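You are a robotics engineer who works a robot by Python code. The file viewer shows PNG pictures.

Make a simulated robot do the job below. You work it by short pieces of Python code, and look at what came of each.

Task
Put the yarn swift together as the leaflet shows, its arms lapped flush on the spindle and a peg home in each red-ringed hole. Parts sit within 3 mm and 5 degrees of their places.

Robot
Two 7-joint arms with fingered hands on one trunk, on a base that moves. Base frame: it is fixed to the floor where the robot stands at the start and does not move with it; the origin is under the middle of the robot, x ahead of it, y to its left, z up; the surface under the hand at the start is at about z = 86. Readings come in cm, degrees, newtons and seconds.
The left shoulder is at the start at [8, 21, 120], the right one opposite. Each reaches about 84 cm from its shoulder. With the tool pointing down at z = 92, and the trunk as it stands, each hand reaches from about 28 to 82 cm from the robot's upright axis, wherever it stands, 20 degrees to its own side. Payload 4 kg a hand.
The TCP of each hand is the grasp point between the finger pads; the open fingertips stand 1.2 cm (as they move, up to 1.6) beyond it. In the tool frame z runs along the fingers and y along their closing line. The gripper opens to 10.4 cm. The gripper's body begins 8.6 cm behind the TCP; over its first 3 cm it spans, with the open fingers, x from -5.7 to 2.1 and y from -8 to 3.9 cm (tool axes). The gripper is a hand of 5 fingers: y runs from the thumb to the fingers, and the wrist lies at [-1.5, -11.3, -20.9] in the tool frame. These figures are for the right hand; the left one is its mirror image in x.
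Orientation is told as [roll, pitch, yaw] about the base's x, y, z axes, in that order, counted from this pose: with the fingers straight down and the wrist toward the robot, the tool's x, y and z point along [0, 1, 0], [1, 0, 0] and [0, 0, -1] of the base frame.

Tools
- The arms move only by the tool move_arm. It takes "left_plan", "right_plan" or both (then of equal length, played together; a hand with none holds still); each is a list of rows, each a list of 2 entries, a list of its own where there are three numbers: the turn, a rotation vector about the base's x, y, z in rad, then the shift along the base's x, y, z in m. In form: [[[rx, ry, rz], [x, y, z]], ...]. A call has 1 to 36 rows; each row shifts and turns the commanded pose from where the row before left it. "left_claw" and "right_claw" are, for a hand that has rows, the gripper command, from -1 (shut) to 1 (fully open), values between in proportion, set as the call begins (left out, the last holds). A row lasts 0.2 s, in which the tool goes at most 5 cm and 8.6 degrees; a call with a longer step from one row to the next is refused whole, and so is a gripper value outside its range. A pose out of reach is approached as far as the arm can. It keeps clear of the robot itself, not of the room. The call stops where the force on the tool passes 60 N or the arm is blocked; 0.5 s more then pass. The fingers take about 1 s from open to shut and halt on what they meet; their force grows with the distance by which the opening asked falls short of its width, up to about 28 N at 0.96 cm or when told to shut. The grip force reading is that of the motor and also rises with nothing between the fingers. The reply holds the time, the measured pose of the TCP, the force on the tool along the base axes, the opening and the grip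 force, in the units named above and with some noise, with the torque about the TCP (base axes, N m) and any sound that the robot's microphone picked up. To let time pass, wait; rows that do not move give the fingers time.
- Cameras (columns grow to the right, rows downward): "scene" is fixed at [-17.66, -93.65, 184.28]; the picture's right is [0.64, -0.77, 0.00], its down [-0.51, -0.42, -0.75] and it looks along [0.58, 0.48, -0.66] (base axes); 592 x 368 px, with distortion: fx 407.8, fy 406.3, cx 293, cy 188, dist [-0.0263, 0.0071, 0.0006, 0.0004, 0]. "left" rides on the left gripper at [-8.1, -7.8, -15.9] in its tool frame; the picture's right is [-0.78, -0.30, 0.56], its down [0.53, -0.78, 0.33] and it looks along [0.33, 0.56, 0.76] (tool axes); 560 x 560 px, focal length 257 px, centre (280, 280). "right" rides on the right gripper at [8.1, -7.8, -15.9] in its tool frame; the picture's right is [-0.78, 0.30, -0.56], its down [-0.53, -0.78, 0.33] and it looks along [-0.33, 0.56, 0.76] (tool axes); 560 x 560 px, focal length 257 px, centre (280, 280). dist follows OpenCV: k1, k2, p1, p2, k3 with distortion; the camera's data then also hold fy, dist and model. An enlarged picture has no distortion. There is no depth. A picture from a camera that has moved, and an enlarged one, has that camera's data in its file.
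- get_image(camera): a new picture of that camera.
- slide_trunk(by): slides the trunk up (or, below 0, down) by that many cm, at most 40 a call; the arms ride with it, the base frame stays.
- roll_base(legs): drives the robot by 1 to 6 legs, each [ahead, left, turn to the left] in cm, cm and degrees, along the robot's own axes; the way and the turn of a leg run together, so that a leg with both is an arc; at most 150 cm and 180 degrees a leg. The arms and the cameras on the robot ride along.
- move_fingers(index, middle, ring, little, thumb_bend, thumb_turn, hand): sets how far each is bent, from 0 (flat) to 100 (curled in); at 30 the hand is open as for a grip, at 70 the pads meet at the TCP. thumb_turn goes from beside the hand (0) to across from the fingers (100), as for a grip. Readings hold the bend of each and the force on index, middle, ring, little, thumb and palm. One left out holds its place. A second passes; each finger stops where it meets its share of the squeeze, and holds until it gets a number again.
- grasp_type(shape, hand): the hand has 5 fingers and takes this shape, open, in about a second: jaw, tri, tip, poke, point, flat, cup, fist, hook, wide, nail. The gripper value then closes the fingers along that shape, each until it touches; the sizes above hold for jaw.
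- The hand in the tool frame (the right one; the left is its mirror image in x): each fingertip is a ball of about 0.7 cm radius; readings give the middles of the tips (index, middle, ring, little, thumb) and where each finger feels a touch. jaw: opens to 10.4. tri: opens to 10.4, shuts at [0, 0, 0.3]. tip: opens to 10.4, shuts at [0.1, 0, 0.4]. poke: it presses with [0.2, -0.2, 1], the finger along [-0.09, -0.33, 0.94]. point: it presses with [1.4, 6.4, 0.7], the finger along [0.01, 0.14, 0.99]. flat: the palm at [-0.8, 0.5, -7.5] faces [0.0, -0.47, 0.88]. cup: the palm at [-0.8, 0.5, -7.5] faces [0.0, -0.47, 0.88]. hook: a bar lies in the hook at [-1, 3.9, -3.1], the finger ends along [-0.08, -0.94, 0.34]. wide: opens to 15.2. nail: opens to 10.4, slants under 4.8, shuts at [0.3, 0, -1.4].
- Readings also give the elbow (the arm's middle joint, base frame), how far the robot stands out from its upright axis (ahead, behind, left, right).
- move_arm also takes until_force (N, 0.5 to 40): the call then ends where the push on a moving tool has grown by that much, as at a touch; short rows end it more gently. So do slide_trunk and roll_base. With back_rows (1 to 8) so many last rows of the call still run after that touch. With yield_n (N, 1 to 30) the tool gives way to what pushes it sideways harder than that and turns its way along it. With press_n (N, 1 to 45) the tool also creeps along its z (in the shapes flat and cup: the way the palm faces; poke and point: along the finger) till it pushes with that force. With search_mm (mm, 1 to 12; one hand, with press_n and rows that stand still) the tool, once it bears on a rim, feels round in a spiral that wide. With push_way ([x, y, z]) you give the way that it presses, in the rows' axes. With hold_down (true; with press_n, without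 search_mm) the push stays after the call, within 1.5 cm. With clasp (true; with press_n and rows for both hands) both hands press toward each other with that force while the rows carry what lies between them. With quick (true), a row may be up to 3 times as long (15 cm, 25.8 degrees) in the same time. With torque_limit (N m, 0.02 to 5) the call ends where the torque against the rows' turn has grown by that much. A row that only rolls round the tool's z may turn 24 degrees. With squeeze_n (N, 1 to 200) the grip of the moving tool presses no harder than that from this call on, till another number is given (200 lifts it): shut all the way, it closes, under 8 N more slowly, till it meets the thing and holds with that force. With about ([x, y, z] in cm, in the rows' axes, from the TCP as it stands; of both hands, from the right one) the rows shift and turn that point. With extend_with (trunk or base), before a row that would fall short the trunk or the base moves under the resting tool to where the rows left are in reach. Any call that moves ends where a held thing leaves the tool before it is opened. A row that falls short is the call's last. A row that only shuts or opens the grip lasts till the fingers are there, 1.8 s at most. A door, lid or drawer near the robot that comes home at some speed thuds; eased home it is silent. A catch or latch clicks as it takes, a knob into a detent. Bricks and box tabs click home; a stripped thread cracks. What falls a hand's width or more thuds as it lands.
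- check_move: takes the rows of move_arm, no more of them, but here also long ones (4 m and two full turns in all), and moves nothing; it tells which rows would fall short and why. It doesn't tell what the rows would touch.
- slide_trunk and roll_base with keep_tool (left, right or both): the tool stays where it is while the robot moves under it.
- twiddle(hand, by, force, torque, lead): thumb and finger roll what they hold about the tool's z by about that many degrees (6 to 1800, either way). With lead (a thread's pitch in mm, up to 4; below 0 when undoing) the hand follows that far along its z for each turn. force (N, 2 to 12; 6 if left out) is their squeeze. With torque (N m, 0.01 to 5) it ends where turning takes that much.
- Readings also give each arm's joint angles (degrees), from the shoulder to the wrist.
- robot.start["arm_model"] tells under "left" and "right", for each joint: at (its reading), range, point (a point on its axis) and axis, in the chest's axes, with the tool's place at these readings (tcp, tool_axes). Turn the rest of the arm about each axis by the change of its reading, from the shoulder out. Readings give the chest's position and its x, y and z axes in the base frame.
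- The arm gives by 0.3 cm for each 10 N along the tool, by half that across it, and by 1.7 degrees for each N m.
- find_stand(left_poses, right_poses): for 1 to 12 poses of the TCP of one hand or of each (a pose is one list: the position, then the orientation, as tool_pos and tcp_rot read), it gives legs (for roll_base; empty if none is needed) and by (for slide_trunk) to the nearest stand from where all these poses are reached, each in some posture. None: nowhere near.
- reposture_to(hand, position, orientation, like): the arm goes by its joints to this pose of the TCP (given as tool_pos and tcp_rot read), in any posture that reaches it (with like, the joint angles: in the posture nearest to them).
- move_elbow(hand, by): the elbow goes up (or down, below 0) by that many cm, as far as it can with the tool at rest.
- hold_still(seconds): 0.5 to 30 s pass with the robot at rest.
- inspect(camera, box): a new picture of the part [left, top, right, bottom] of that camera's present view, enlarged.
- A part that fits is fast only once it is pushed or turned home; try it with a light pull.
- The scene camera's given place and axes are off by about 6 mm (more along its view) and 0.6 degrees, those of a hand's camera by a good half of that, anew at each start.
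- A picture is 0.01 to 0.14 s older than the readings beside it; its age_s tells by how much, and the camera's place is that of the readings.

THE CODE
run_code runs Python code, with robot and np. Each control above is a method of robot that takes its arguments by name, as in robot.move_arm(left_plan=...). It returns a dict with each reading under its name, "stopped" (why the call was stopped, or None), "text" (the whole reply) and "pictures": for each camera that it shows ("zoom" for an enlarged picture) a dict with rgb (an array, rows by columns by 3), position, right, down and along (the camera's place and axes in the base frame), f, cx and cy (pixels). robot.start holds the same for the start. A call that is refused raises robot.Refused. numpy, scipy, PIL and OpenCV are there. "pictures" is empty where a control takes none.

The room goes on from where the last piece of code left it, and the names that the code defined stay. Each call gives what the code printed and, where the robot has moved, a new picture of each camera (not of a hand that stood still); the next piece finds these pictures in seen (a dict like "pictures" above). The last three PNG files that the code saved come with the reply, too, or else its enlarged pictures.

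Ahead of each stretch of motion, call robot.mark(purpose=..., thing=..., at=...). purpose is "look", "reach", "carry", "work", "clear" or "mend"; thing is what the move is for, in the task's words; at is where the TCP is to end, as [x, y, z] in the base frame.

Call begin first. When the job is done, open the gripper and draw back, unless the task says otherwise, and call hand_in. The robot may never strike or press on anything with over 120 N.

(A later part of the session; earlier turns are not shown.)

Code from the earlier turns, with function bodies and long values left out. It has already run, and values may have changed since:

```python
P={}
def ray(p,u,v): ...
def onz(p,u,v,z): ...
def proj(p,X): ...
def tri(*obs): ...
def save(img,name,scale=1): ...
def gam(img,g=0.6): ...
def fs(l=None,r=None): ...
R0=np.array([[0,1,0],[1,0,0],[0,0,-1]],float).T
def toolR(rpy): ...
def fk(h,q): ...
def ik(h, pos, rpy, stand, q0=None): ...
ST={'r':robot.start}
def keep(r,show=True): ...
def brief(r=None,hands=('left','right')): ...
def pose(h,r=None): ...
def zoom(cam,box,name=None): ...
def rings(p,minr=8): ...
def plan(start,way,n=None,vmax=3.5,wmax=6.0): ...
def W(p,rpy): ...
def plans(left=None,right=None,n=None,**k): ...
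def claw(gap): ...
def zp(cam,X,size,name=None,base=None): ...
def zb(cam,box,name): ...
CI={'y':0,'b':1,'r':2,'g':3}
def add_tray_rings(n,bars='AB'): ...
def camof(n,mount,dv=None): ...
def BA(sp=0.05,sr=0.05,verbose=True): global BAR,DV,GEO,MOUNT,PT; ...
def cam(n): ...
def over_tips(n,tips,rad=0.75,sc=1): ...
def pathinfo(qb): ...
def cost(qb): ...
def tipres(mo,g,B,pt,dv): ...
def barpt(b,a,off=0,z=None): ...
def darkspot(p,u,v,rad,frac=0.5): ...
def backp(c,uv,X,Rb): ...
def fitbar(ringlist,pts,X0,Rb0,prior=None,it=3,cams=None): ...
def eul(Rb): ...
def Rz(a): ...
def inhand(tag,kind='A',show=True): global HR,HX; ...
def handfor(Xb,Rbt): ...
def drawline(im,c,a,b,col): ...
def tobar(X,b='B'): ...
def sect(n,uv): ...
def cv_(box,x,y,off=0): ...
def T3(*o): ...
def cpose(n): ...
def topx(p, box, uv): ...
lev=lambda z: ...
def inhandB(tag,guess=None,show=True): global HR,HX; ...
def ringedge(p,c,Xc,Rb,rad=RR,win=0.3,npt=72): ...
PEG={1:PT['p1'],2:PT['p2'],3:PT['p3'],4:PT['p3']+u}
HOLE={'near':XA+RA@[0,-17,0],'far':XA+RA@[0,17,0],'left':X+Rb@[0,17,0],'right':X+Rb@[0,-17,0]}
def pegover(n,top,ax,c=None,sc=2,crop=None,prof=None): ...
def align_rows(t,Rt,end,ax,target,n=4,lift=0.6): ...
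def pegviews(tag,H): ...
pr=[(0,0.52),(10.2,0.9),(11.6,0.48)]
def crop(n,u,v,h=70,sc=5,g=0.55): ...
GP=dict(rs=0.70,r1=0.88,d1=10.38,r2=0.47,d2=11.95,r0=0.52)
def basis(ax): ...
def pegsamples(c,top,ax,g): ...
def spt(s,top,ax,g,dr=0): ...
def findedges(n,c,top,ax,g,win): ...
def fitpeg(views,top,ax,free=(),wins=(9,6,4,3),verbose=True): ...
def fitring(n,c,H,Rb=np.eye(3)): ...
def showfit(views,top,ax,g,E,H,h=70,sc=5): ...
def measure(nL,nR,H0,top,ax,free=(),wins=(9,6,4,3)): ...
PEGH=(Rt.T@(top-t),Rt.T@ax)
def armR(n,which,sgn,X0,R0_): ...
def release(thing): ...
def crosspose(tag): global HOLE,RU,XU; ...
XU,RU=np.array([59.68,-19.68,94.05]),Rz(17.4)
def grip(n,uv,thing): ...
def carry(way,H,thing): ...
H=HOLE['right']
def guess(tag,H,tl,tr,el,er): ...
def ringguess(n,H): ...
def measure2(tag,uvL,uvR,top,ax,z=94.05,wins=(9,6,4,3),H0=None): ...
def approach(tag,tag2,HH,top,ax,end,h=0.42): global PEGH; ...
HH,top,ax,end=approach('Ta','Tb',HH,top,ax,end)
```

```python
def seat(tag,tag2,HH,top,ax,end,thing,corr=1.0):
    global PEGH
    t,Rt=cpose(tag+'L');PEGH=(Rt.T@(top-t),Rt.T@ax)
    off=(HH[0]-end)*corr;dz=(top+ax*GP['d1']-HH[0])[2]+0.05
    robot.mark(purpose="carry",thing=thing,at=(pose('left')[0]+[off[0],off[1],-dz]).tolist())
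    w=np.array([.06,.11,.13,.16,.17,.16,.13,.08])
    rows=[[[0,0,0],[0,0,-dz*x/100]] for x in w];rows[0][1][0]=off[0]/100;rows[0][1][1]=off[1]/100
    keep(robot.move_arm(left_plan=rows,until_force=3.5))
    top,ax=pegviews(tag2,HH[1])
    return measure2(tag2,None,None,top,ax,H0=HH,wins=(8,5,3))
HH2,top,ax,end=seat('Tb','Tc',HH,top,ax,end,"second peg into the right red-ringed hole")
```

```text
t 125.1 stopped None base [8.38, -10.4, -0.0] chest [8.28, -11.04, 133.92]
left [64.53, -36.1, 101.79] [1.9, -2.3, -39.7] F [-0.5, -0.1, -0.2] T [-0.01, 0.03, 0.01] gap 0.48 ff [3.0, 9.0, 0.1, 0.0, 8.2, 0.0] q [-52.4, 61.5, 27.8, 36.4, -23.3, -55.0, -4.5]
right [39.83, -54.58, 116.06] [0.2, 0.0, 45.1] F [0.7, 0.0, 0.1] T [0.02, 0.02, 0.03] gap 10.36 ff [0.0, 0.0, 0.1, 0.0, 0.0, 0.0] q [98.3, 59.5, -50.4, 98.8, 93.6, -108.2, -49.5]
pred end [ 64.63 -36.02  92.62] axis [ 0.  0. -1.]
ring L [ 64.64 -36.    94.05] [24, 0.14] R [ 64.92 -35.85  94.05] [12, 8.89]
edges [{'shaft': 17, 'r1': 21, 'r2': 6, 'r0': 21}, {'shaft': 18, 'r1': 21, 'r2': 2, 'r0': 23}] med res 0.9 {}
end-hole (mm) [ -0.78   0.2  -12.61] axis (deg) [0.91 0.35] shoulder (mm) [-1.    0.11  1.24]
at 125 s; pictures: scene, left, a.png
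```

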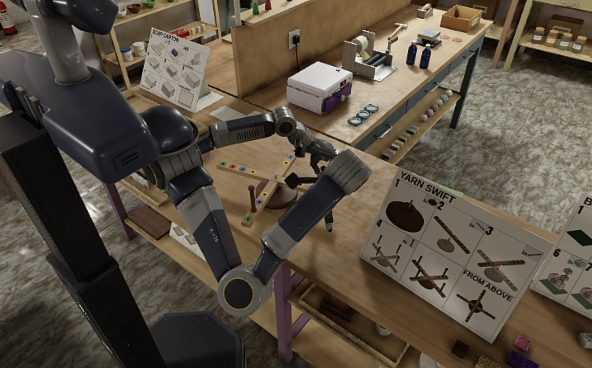

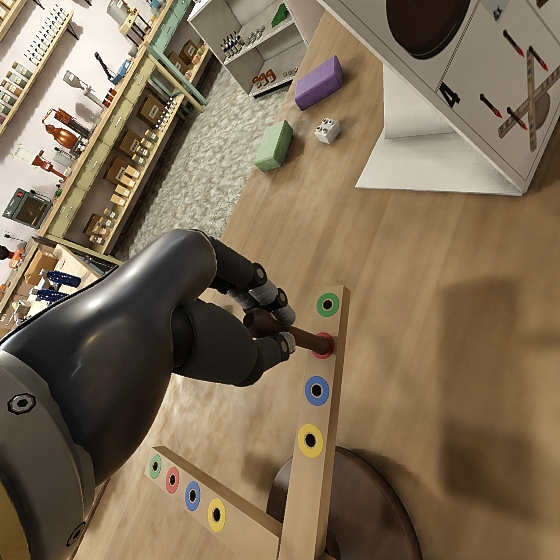

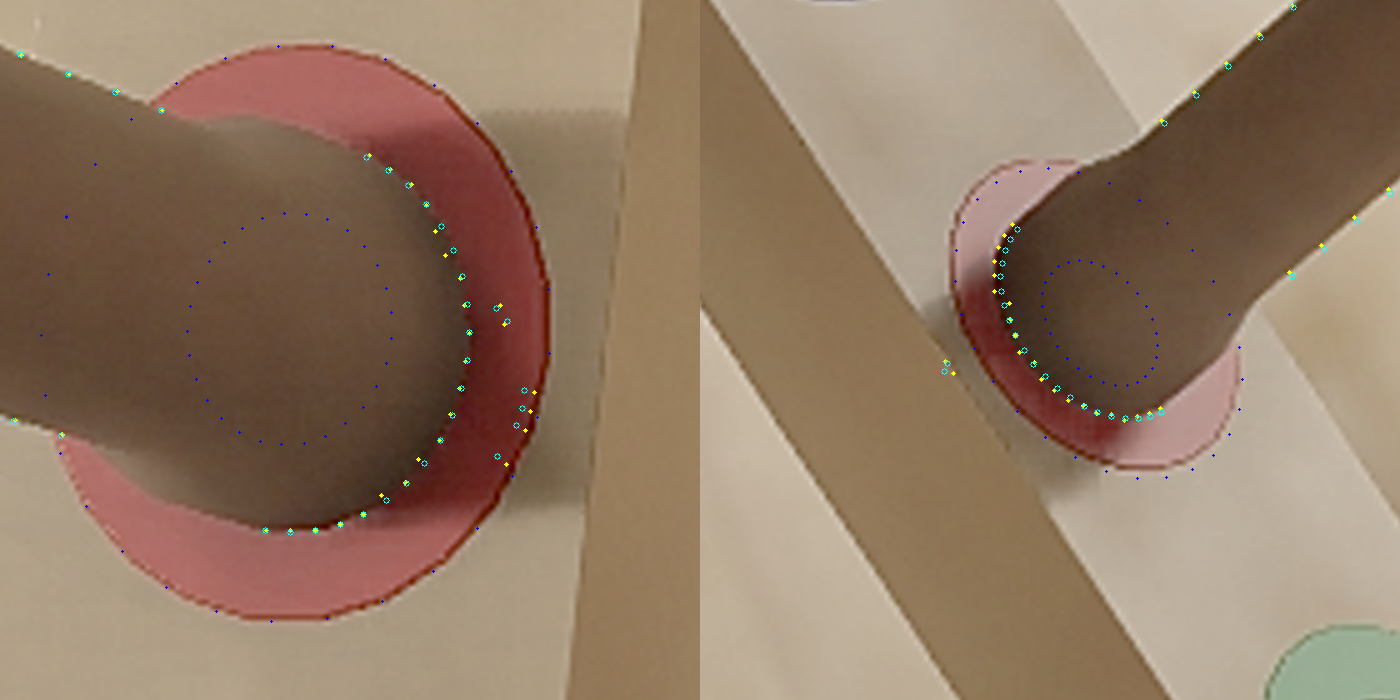

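```python
def fetch(k,via,thing,tag):
    t,Rt=pose('left')
    robot.mark(purpose="reach",thing=thing,at=[PEG[k][0],PEG[k][1],96.1])
    up=[[[0,0,0],[0,0,x/100]] for x in (1.0,2.0,2.5)]
    rows=up+plan((t+[0,0,5.5],Rt),[(t+[0,1.0,8],Rt)]+via+[W([PEG[k][0]+1.2,PEG[k][1]-6,105],[0,0,42]),W([PEG[k][0]+0.2,PEG[k][1],103],[0,0,45])],vmax=4.3,wmax=7)
    c_=robot.check_move(left_plan=rows);print(len(rows),c_['text'][:200])
    if c_['text'].startswith('every'):
        r=keep(robot.move_arm(left_plan=rows));print(r['left_elbow'])
        cl=robot.get_image(camera='left')['pictures'];zp('left',PEG[k]-[0,0,3],110,tag,base=cl)
        print(proj(cam(tag),PEG[k]));return True
release("second peg in its hole");brief()
if fetch(2,[W([63,-10,109],[0,0,-22]),W([58,30,107],[0,0,18])],"third peg in the block",'Lz3'):
    crosspose('C2')
    save(np.hstack([gam(P[n]['rgb']) for n in ('Lz3','C2a')]),'a.png')
```

```text
t 127.0 stopped None base [8.38, -10.4, -0.0] chest [8.28, -11.04, 133.92]
left [64.52, -36.1, 101.8] [1.9, -2.2, -39.7] F [-1.0, -0.7, -0.5] T [0.0, 0.02, -0.04] gap 5.2 ff [0.0, 0.1, 0.0, 0.0, 0.0, 0.0] q [-52.4, 61.5, 27.8, 36.5, -23.3, -55.0, -4.5]
right [39.83, -54.58, 116.06] [0.2, 0.0, 45.1] F [0.2, -0.2, 0.2] T [0.02, 0.02, -0.01] gap 10.36 ff [0.0, 0.0, 0.1, 0.0, 0.1, 0.1] q [98.3, 59.5, -50.4, 98.8, 93.6, -108.2, -49.5]
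31 every row is in reach
left fingertips at the last pose, as now bent (base frame): [[53.9, 61.3, 102.5], [52.6, 62.5, 102.5], [48.6, 60.8, 108.5], [47.8, 61.6, 109.2], [48.5, 57.2, 102.6]]
t 134.3 stopped None base [8.38, -10.4, -0.0] chest [8.25, -10.65, 133.92]
left [50.81, 59.64, 102.73] [0.0, 0.1, 44.7] F [0.1, 0.3, -0.3] T [0.0, 0.01, -0.01] gap 5.2 ff [0.0, 0.0, 0.0, 0.1, 0.0, 0.1] q [34.8, 60.0, 55.6, 58.1, -24.3, -68.7, -37.8]
right [39.86, -54.52, 116.11] [0.1, 0.0, 45.1] F [-0.2, 0.4, -0.2] T [-0.01, -0.01, 0.01] gap 10.36 ff [0.0, 0.0, 0.1, 0.0, 0.0, 0.0] q [98.2, 59.7, -50.3, 98.5, 93.8, -108.2, -49.6]
[37.71, 23.56, 117.81]
[180.46 259.56]
n [72, 72, 72, 72] rms 0.37 dr -0.011 sd [0.03 0.03 0.03 0.07 0.16 0.06] pts []
upper [ 59.96 -19.44  94.06] [ 0.21 -0.25 17.41]
{'near': array([ 43.73, -24.53,  93.99]), 'far': array([ 76.18, -14.36,  94.14]), 'left': array([54.87, -3.22, 94.13]), 'right': array([ 65.04, -35.66,  94.  ])}
at 134 s; pictures: scene, left, a.png
```

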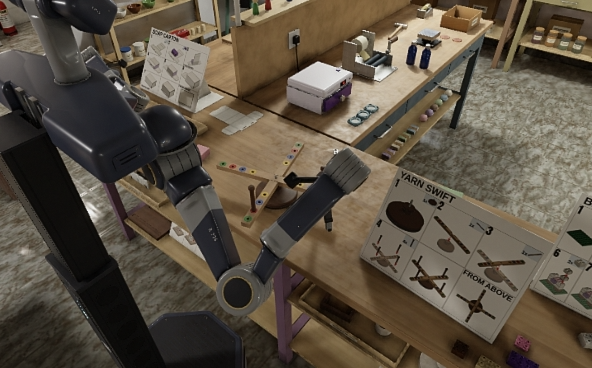

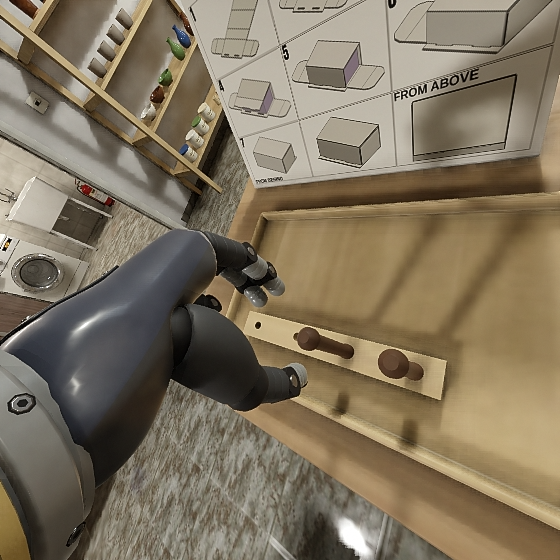

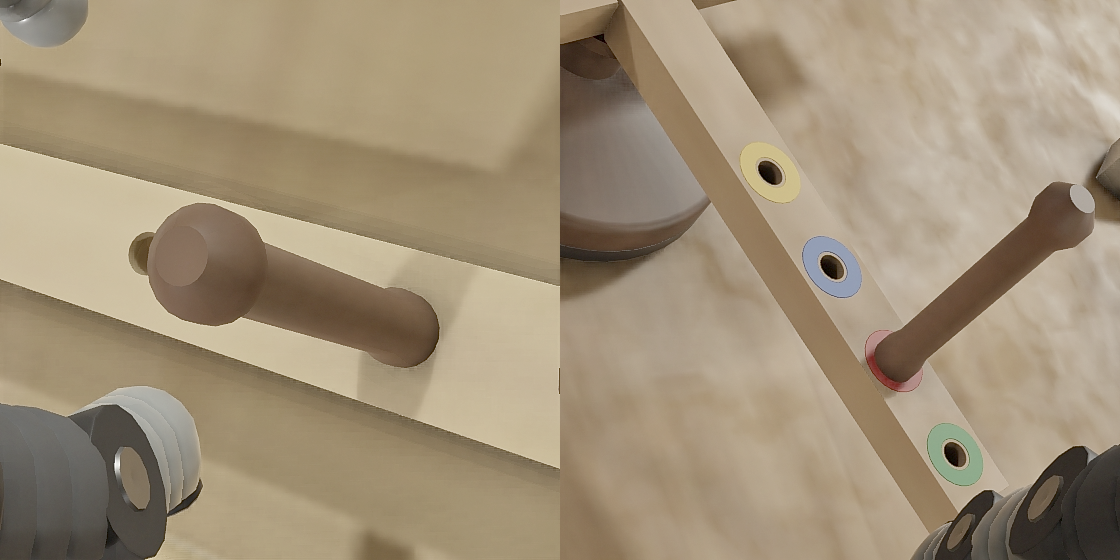

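```python
H=HOLE['far']+[-0.15,-0.25,0]
if grip('Lz3',(180,254.5),'third peg'):
    ok=carry([W([54,56,109.5],[0,0,40]),W([65,30,108.5],[0,0,18]),W([74,-5,106.5],[0,0,-12]),W([H[0],H[1],104.8],[0,0,-20])],H,"third peg to the far red-ringed hole")
    if ok:
        top,ax=pegviews('Ua',H)
        save(np.hstack([gam(P['UaL']['rgb']),gam(P['UaR']['rgb'])]),'a.png')
```

```text
top [50.77 59.54 99.  ] G [50.91 59.68 96.1 ]
t 137.9 stopped None base [8.38, -10.4, -0.0] chest [8.24, -10.65, 133.92]
left [51.12, 59.64, 96.13] [0.1, -0.2, 45.2] F [0.2, -0.3, 0.3] T [0.0, 0.01, 0.03] gap 0.34 ff [3.2, 7.0, 0.0, 0.0, 7.8, 0.0] q [36.1, 54.9, 56.4, 51.5, -21.2, -58.8, -37.8]
right [39.87, -54.52, 116.1] [0.1, 0.0, 45.1] F [-0.8, 0.1, -0.4] T [0.0, 0.04, 0.0] gap 10.36 ff [0.0, 0.0, 0.0, 0.1, 0.0, 0.0] q [98.2, 59.7, -50.3, 98.4, 93.7, -108.2, -49.6]
[[-0.31, 0.11, 0.35], [0.67, 0.61, 0.44], None, None, [0.03, -0.65, 0.29]]
28 every row is in reach
left fingertips at the last pose, as now bent (base frame): [[75.8, -15.4, 104.6], [77.3, -14.2, 104.5], [76.1, -12.0, 110.7], [76.4, -11.0, 111.3], [74.9, -14.3, 104.6]]
t 144.7 stopped None base [8.38, -10.4, -0.0] chest [8.36, -10.97, 134.07]
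left [75.98, -14.58, 104.85] [0.0, 0.2, -20.0] F [-0.5, 0.0, -0.7] T [0.01, -0.04, -0.01] gap 0.57 ff [1.8, 11.8, 0.1, 0.2, 10.7, 0.1] q [-35.1, 62.7, 37.4, 45.3, -25.8, -64.0, -12.1]
right [39.83, -54.64, 116.16] [0.2, -0.1, 45.1] F [0.6, 0.4, 0.5] T [0.0, 0.02, -0.01] gap 10.36 ff [0.1, 0.1, 0.0, 0.0, 0.1, 0.1] q [98.5, 59.3, -50.5, 98.8, 93.5, -108.2, -49.7]
[[-0.25, 0.23, 0.29], [0.67, 0.83, 0.38], None, None, [0.21, -0.4, 0.22]] [36.58, -5.69, 119.1]
pred end [ 75.71 -14.66  96.03] axis [-0.05 -0.01 -1.  ]
at 145 s; pictures: scene, left, a.png
```

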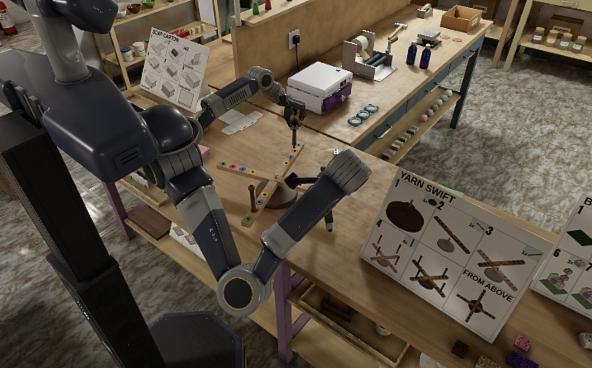

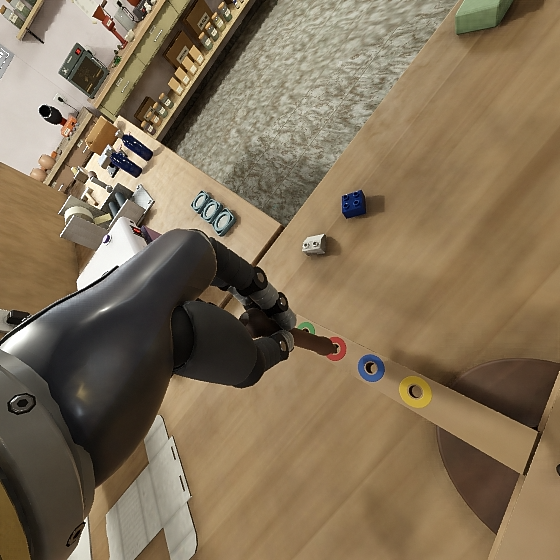

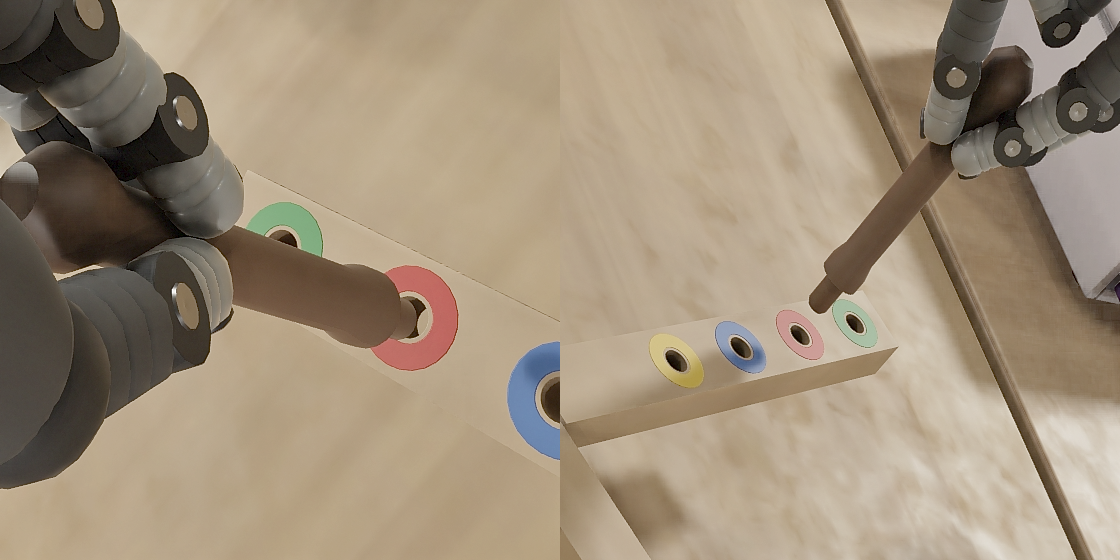

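```python
HH=(onz(cam('UaL'),411,317,94.05),onz(cam('UaR'),240,334,94.05))
top,ax=guess('Ua',HH,(14,193),(461,57),(397,316),(260,303))
HH,top,ax,end=measure2('Ua',None,None,top,ax,H0=HH)
```

```text
[ 76.68 -14.13 107.66] [0.05 0.05] [ 75.44 -14.85  96.07] [0.03 0.03] 11.678285963261166
ring L [ 75.98 -14.6   94.05] [52, 0.19] R [ 76.02 -14.27  94.05] [72, 0.49]
edges [{'shaft': 17, 'r1': 17, 'r2': 17, 'r0': 12}, {'shaft': 18, 'r1': 19, 'r2': 10, 'r0': 22}] med res 0.48 {}
end-hole (mm) [-6.   -1.96 19.62] axis (deg) [-5.91 -2.74] shoulder (mm) [-4.58 -1.29 33.38]
at 145 s; pictures: a.png
```

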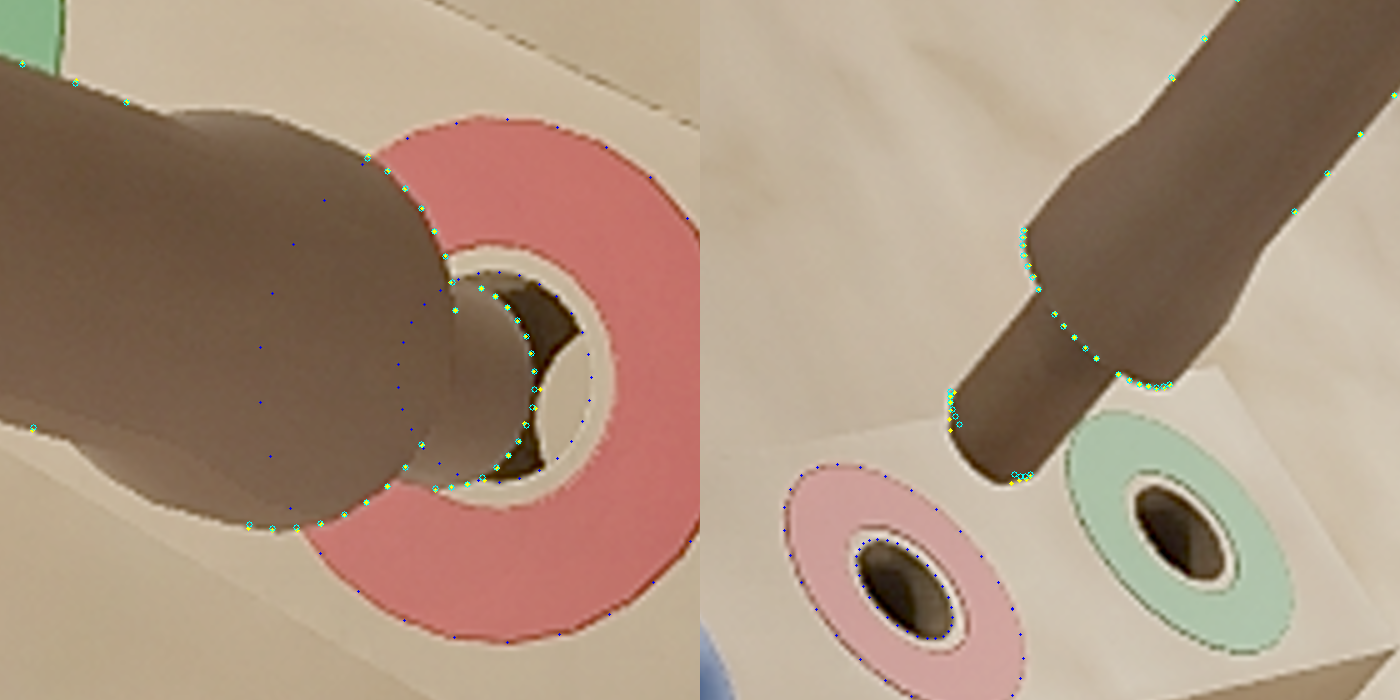

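```python
HH,top,ax,end=approach('Ua','Ub',HH,top,ax,end,h=0.48)
```

```text
to [ 75.64 -14.96 103.49] [  4.69  -4.67 -20.35]
t 146.0 stopped None base [8.38, -10.4, -0.0] chest [8.37, -10.99, 134.07]
left [75.71, -14.92, 103.44] [4.5, -4.4, -20.4] F [0.3, 0.1, -1.0] T [-0.05, 0.0, -0.02] gap 0.57 ff [1.8, 11.7, 0.0, 0.0, 10.8, 0.0] q [-38.4, 57.2, 35.7, 50.4, -27.0, -58.7, -11.0]
right [39.85, -54.65, 116.16] [0.2, 0.0, 45.1] F [0.3, 0.7, -0.3] T [0.0, 0.01, 0.04] gap 10.36 ff [0.0, 0.0, 0.0, 0.1, 0.0, 0.1] q [98.4, 59.4, -50.5, 98.8, 93.5, -108.1, -49.7]
pred end [ 75.98 -14.68  94.55] axis [-0.01 -0.   -1.  ]
ring L [ 75.92 -14.66  94.05] [41, 0.18] R [ 76.02 -14.3   94.05] [48, 0.39]
edges [{'shaft': 17, 'r1': 17, 'r2': 16, 'r0': 13}, {'shaft': 18, 'r1': 18, 'r2': 14, 'r0': 23}] med res 0.4 {}
end-hole (mm) [ 0.6  -0.26  4.75] axis (deg) [-0.21  0.  ] shoulder (mm) [ 0.65 -0.26 18.6 ]
at 146 s; pictures: scene, left, a.png
```

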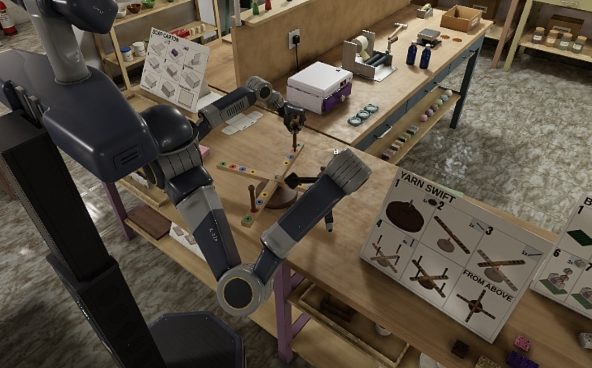

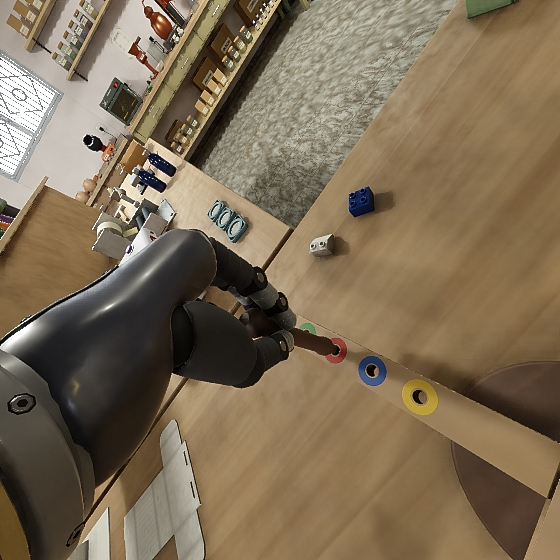

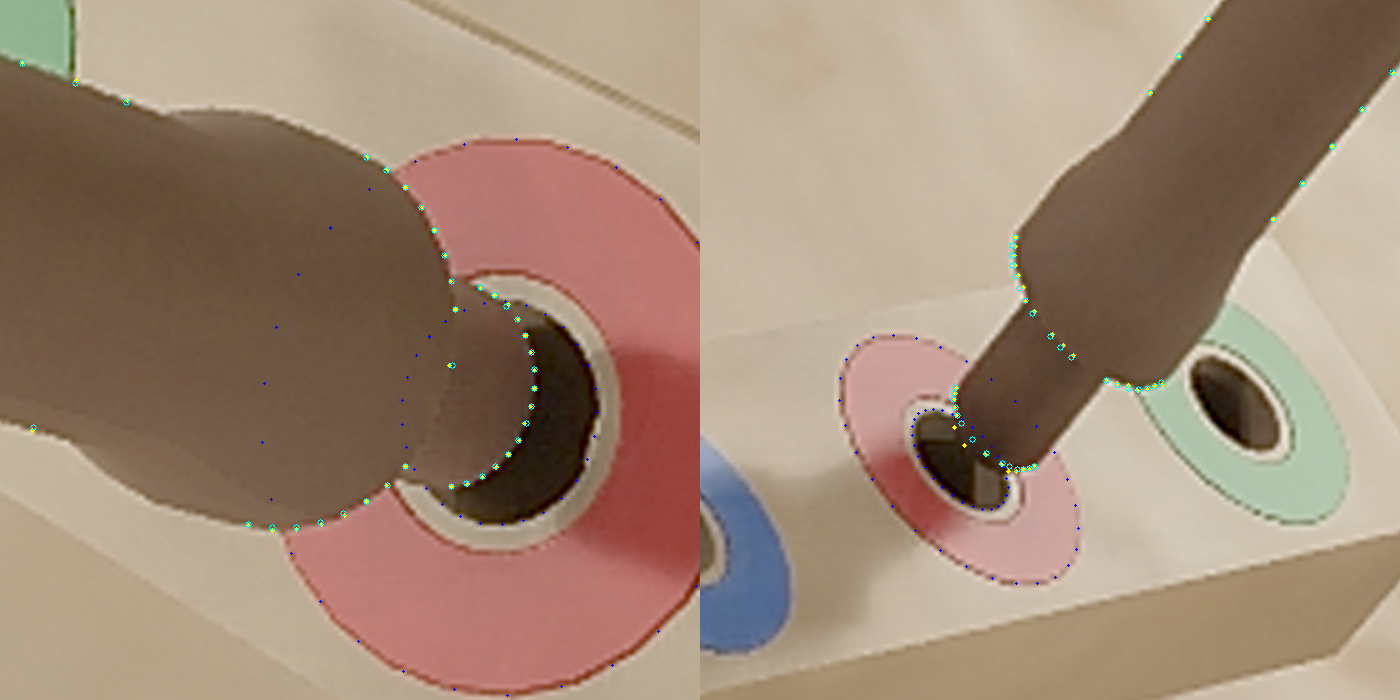

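```python
HH2,top,ax,end=seat('Ub','Uc',HH,top,ax,end,"third peg into the far red-ringed hole",corr=0.85)
```

```text
t 148.4 stopped stopped in row 8 (left hand): the force on the tool changed by as much as was asked; the commanded pose now lies on the row's line, as far along as the tool got base [8.38, -10.4, -0.0] chest [8.34, -10.98, 134.07]
left [75.52, -14.96, 101.8] [4.6, -4.4, -20.2] F [0.4, 0.0, 2.4] T [0.01, 0.03, -0.02] gap 0.58 ff [0.9, 10.6, 0.0, 0.0, 10.4, 0.0] q [-38.2, 55.9, 35.7, 49.4, -26.5, -56.7, -10.7]
right [39.85, -54.64, 116.16] [0.2, -0.1, 45.1] F [0.7, -0.2, 0.5] T [0.01, -0.02, -0.02] gap 10.36 ff [0.0, 0.0, 0.0, 0.0, 0.1, 0.1] q [98.4, 59.4, -50.5, 98.7, 93.5, -108.1, -49.7]
pred end [ 75.9  -14.61  92.99] axis [-0. -0. -1.]
ring L [ 75.29 -14.74  94.05] [42, 0.61] R [ 76.29 -14.23  94.05] [0, 0.0]
edges [{'shaft': 4, 'r1': 11, 'r2': 18, 'r0': 16}, {'shaft': 0, 'r1': 8, 'r2': 6, 'r0': 6}] med res 1.13 {}
end-hole (mm) [  5.72   3.37 -11.98] axis (deg) [-0.6   1.15] shoulder (mm) [5.86 3.09 1.87]
at 148 s; pictures: scene, left, a.png
```

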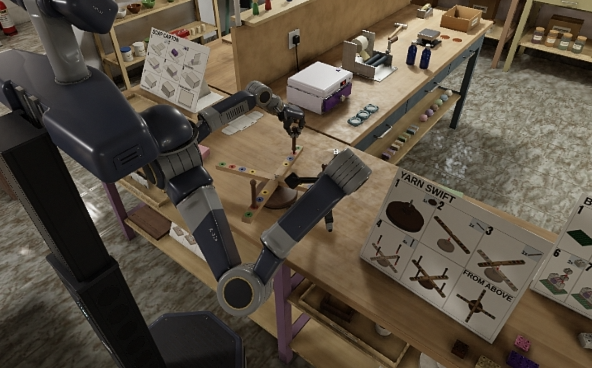

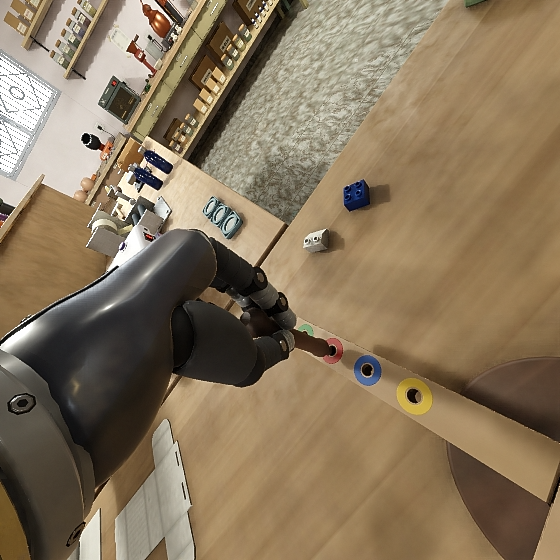

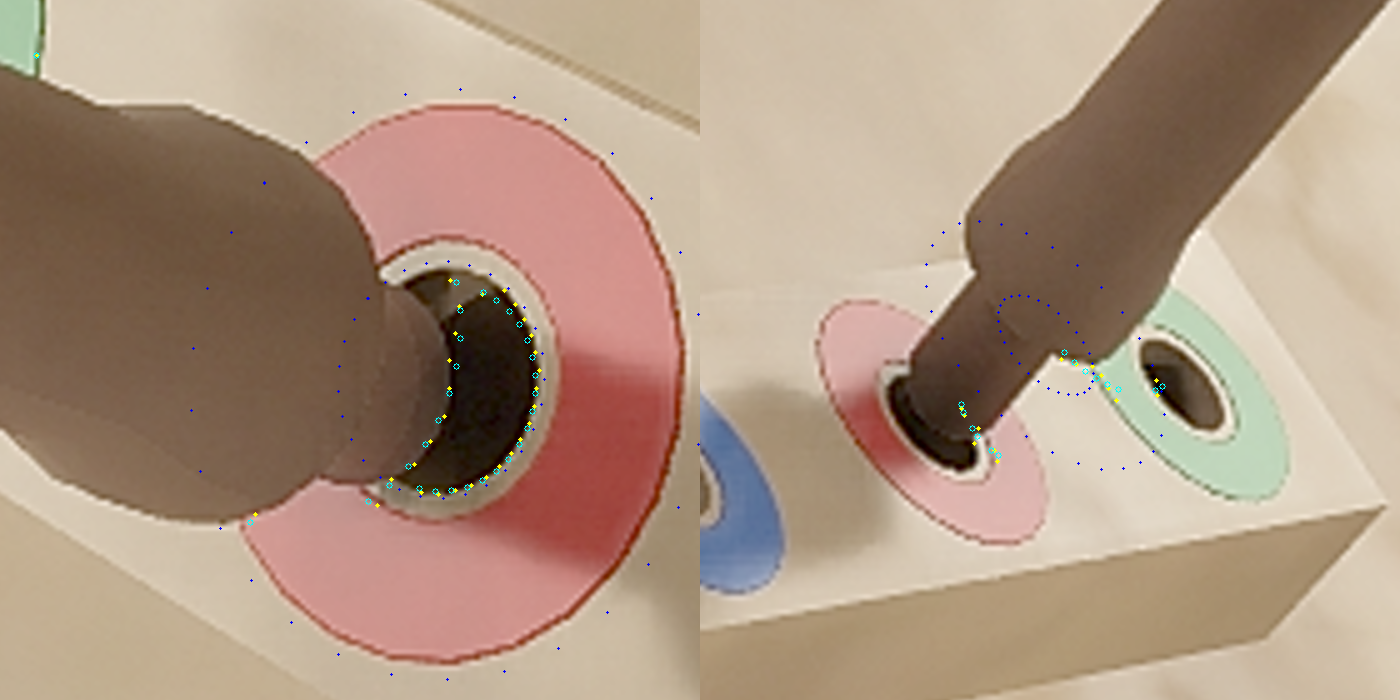

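```python
print(rings(P['UcR']))
XL,RL=XU.copy(),RU@Rz(-90)
gs=[('UcR',9+4*CI[c_],[u,v]) for c_,u,v,e,*_ in rings(P['UcR']) if e<0.5]
zb('left',[335,335,455,455],'UcL2')
gs+=[('UcL2',9+4*CI[c_],[u,v]) for c_,u,v,e,*_ in rings(P['UcL2']) if e<0.5]
print(gs)
Xs,Rs=fitbar([g_ for g_ in gs if g_[0]=='UcL2']+[('UcL',17)],[],XL,RL);Hs=Xs+Rs@[0,17,0];print(Xs,eul(Rs),Hs)
save(np.hstack([gam(P[n]['rgb']) for n in ('UbL','UcL','UcR')]),'b.png')
```

```text
[]
[('UcL2', 13, [149.57, 163.53]), ('UcL2', 9, [368.74, 283.98])]
n [72, 55, 42] rms 0.25 dr -0.008 sd [0.02 0.03 0.17 0.6  0.44 0.1 ] pts []
[ 59.74 -19.84  94.47] [ -4.9   -0.12 -71.49] [ 75.8  -14.46  93.02]
at 148 s; pictures: b.png
```

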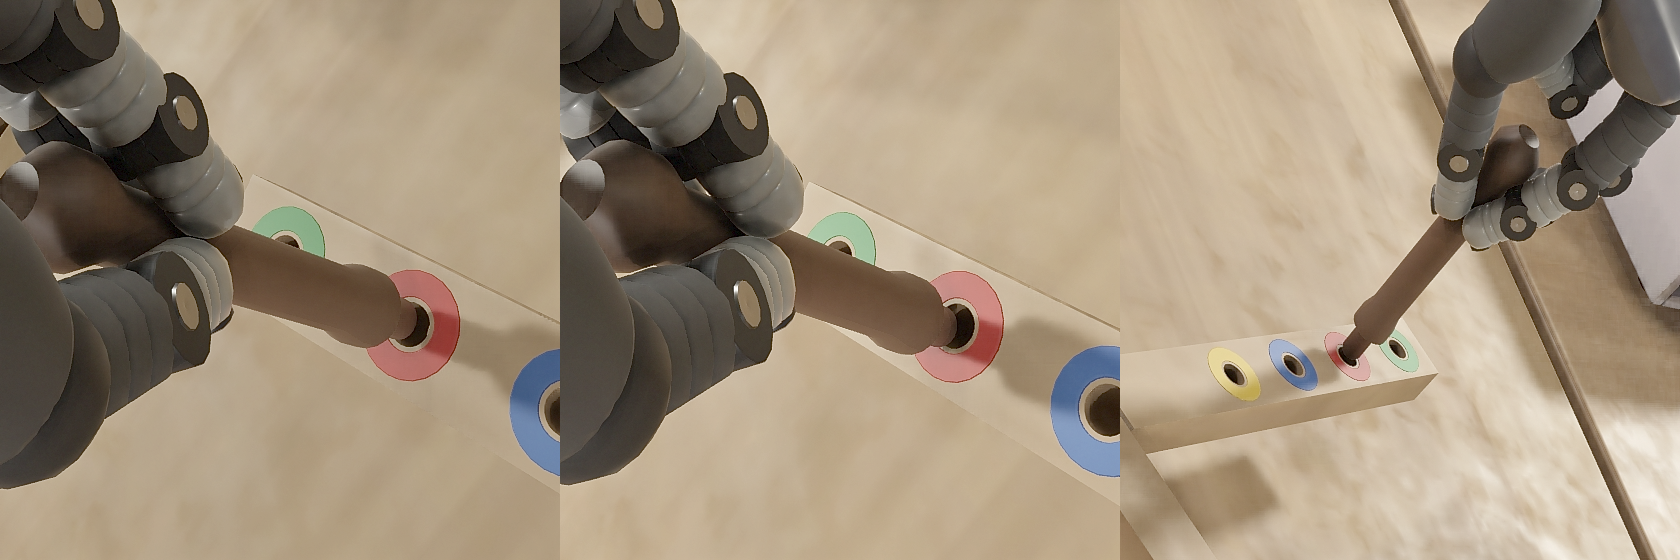

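```python
HHs=(Hs,onz(cam('UcR'),228,356,Hs[2]))
top2,ax2=guess('Uc',HHs,(15,191),(409,138),(378,322),(230,350))
HHs,top2,ax2,end2=measure2('Uc',None,None,top2,ax2,H0=HHs)
t,Rt=cpose('UcL');print('in hand now',Rt.T@(top2-t),Rt.T@ax2*57.3,Rt.T@(end2-t),'before',PEGH[0],PEGH[1]*57.3,PEGH[0]+PEGH[1]*GP['d2'])
print(cpose('UbL')[0],t,eul(cpose('UbL')[1]@R0.T),eul(Rt@R0.T))
print(ST['r']['left_touch'],ST['r']['left_fingertips'])
```

```text
[ 76.08 -14.57 104.73] [0.03 0.03] [ 76.09 -14.21  93.09] [0.05 0.05] 11.638768902084916
ring L [ 75.81 -14.46  93.02] [42, 0.56] R [ 75.78 -14.22  93.02] [47, 1.73]
edges [{'shaft': 17, 'r1': 15, 'r2': 17, 'r0': 14}, {'shaft': 18, 'r1': 17, 'r2': 17, 'r0': 24}] med res 0.53 {}
end-hole (mm) [2.48 2.67 1.07] axis (deg) [1.57 2.76] shoulder (mm) [ 2.1  2.  14.9]
in hand now [ 0.46  0.3  -3.01] [-1.35 -3.9  57.15] [ 0.18 -0.51  8.8 ] before [ 0.67  0.42 -2.82] [-4.62 -4.58 56.93] [-0.28 -0.53  8.94]
[ 75.69 -15.03 103.48] [ 75.6  -14.95 101.9 ] [  4.57  -4.38 -20.22] [  4.5   -4.43 -20.2 ]
[[-0.34, 0.18, 0.28], [0.81, 0.78, 0.33], None, None, [0.17, -0.52, 0.33]] [[-0.85, 0.3, 0.27], [0.93, 1.08, 0.36], [2.46, -0.35, -6.64], [3.75, -0.64, -7.16], [0.0, -0.92, 0.25]]
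at 148 s; pictures: a.png
```

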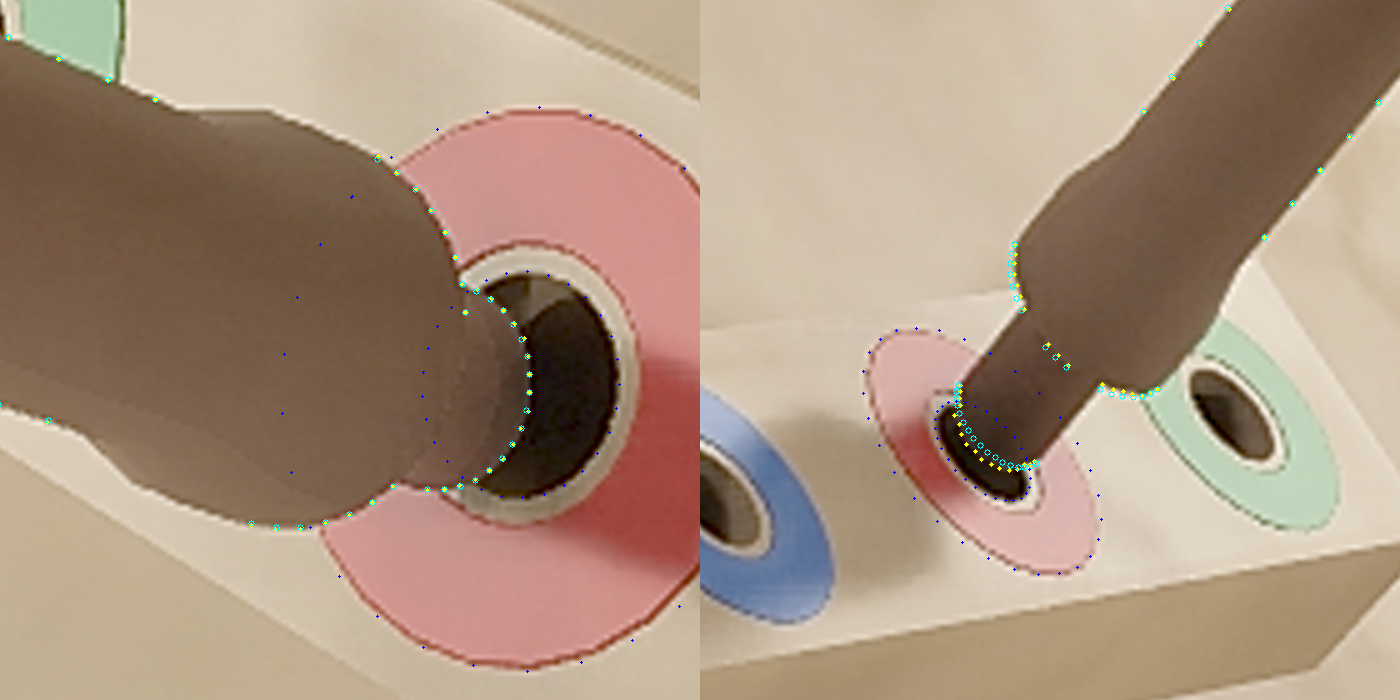

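```python
t,Rt=cpose('UcL');PEGH=(Rt.T@(top2-t),Rt.T@ax2)
robot.mark(purpose="mend",thing="third peg: ease off the rim and centre it",at=(pose('left')[0]+[0,0,1.5]).tolist())
r=keep(robot.move_arm(left_plan=[[[0,0,0],[0,0,x/100]] for x in (0.25,0.35,0.35,0.35,0.2)]))
top,ax=pegviews('Ud',HH[1])
print(r['left_touch'])
save(np.hstack([pegover('UdL',top,ax,prof=pr,sc=1),pegover('UdR',top,ax,prof=pr,sc=1)]),'b.png')
try: HHd,top,ax,end=measure2('Ud',None,None,top,ax,H0=(HH[0]+[-0.1,0.25,0],HH[1]+[-0.1,0.25,0]),wins=(12,8,5,3))
except Exception as e: print(e)
```

```text
t 149.7 stopped None base [8.38, -10.4, -0.0] chest [8.37, -10.98, 134.07]
left [75.6, -14.87, 103.36] [4.5, -4.2, -20.3] F [-1.1, 0.1, -0.6] T [-0.03, 0.0, -0.01] gap 0.57 ff [0.8, 10.4, 0.0, 0.0, 9.7, 0.0] q [-38.3, 56.7, 35.3, 50.7, -26.6, -58.9, -10.9]
right [39.85, -54.65, 116.16] [0.2, 0.0, 45.1] F [0.3, 0.2, 0.0] T [0.02, -0.04, 0.03] gap 10.36 ff [0.1, 0.0, 0.0, 0.1, 0.1, 0.0] q [98.4, 59.4, -50.5, 98.8, 93.5, -108.2, -49.7]
pred end [ 76.08 -14.14  94.5 ] axis [ 0.03  0.05 -1.  ]
[[-0.32, 0.26, 0.35], [0.79, 0.8, 0.31], None, None, [0.2, -0.55, 0.31]]
ring L [ 75.89 -14.61  94.05] [46, 0.15] R [ 75.95 -14.3   94.05] [48, 0.51]
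edges [{'shaft': 16, 'r1': 17, 'r2': 17, 'r0': 14}, {'shaft': 18, 'r1': 18, 'r2': 15, 'r0': 23}] med res 0.35 {}
end-hole (mm) [3.32 2.51 3.57] axis (deg) [2.33 1.32] shoulder (mm) [ 2.75  2.19 17.4 ]
at 150 s; pictures: scene, left, b.png, a.png
```

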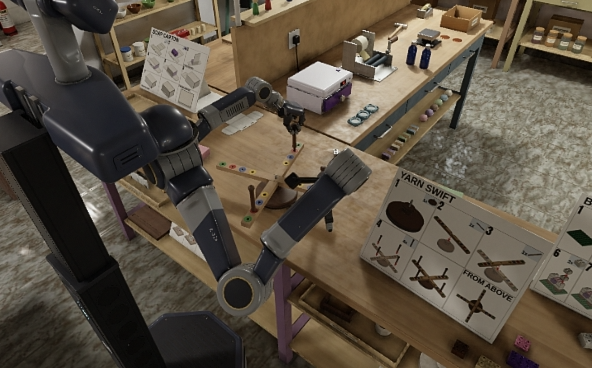

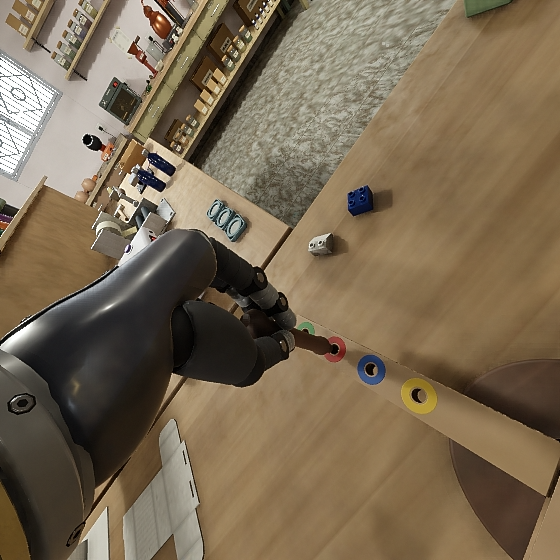

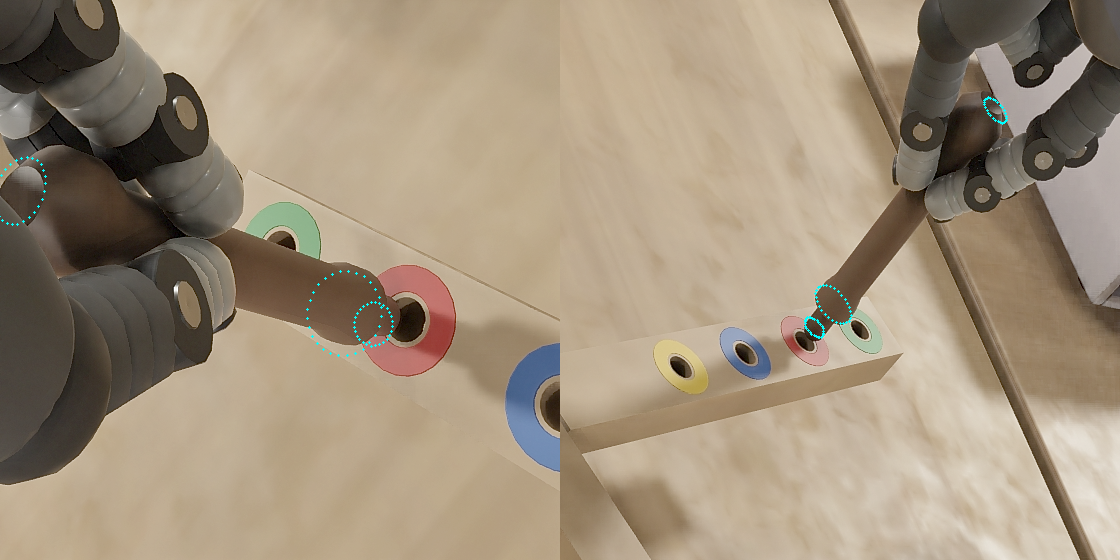

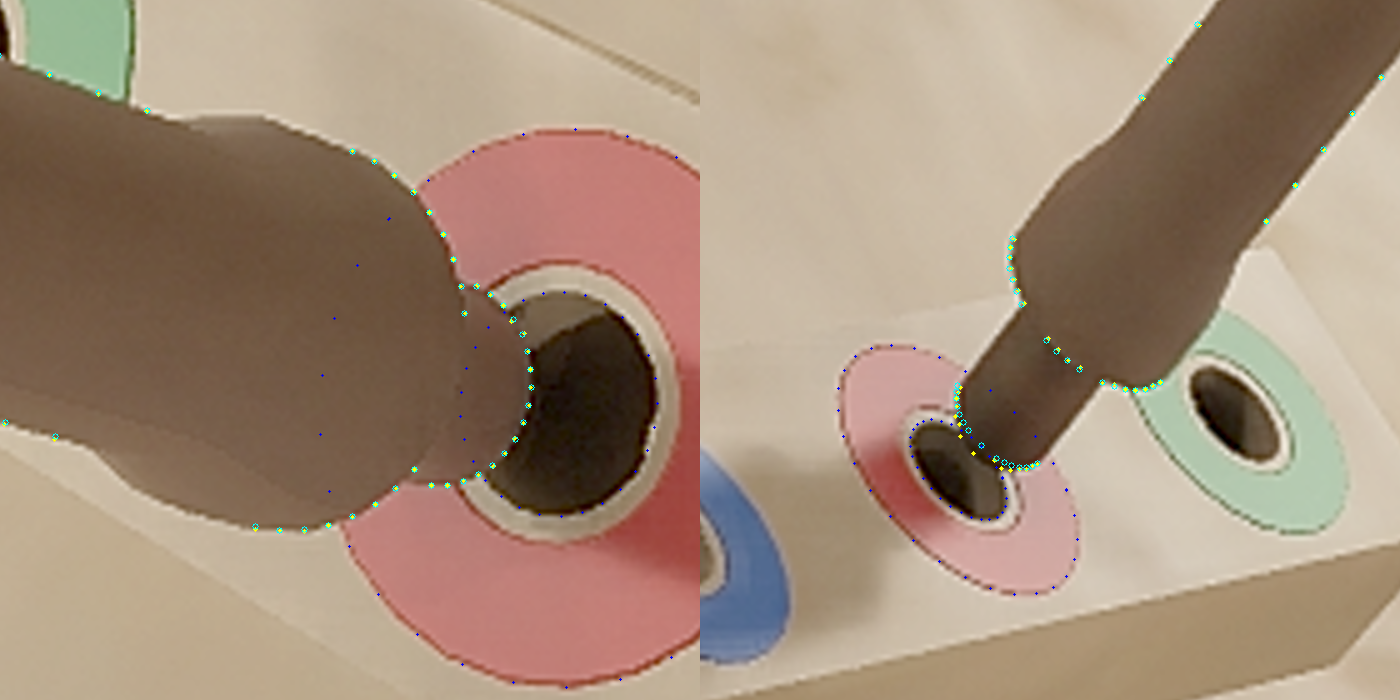

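```python
HH,top,ax,end=approach('Ud','Ue',HHd,top,ax,end,h=0.33)
```

```text
to [ 75.67 -14.96 103.22] [  2.48  -2.55 -20.14]
t 151.0 stopped None base [8.38, -10.4, -0.0] chest [8.36, -10.98, 134.07]
left [75.58, -14.87, 103.31] [2.6, -3.1, -20.1] F [-0.3, 0.0, -0.1] T [0.03, 0.02, 0.0] gap 0.57 ff [0.9, 11.6, 0.1, 0.0, 11.0, 0.1] q [-37.4, 58.0, 35.9, 49.2, -25.6, -60.0, -11.3]
right [39.84, -54.65, 116.17] [0.2, 0.0, 45.1] F [0.0, -0.2, 0.0] T [-0.01, -0.03, 0.0] gap 10.36 ff [0.0, 0.0, 0.0, 0.0, 0.1, 0.0] q [98.4, 59.4, -50.5, 98.8, 93.5, -108.2, -49.7]
pred end [ 75.83 -14.45  94.64] axis [ 0.01 -0.   -1.  ]
ring L [ 75.82 -14.42  94.05] [40, 0.15] R [ 75.95 -14.29  94.05] [47, 0.52]
edges [{'shaft': 16, 'r1': 17, 'r2': 16, 'r0': 14}, {'shaft': 18, 'r1': 18, 'r2': 12, 'r0': 23}] med res 0.47 {}
end-hole (mm) [0.88 0.3  3.88] axis (deg) [ 0.16 -0.13] shoulder (mm) [ 0.84  0.33 17.73]
at 151 s; pictures: scene, a.png
```

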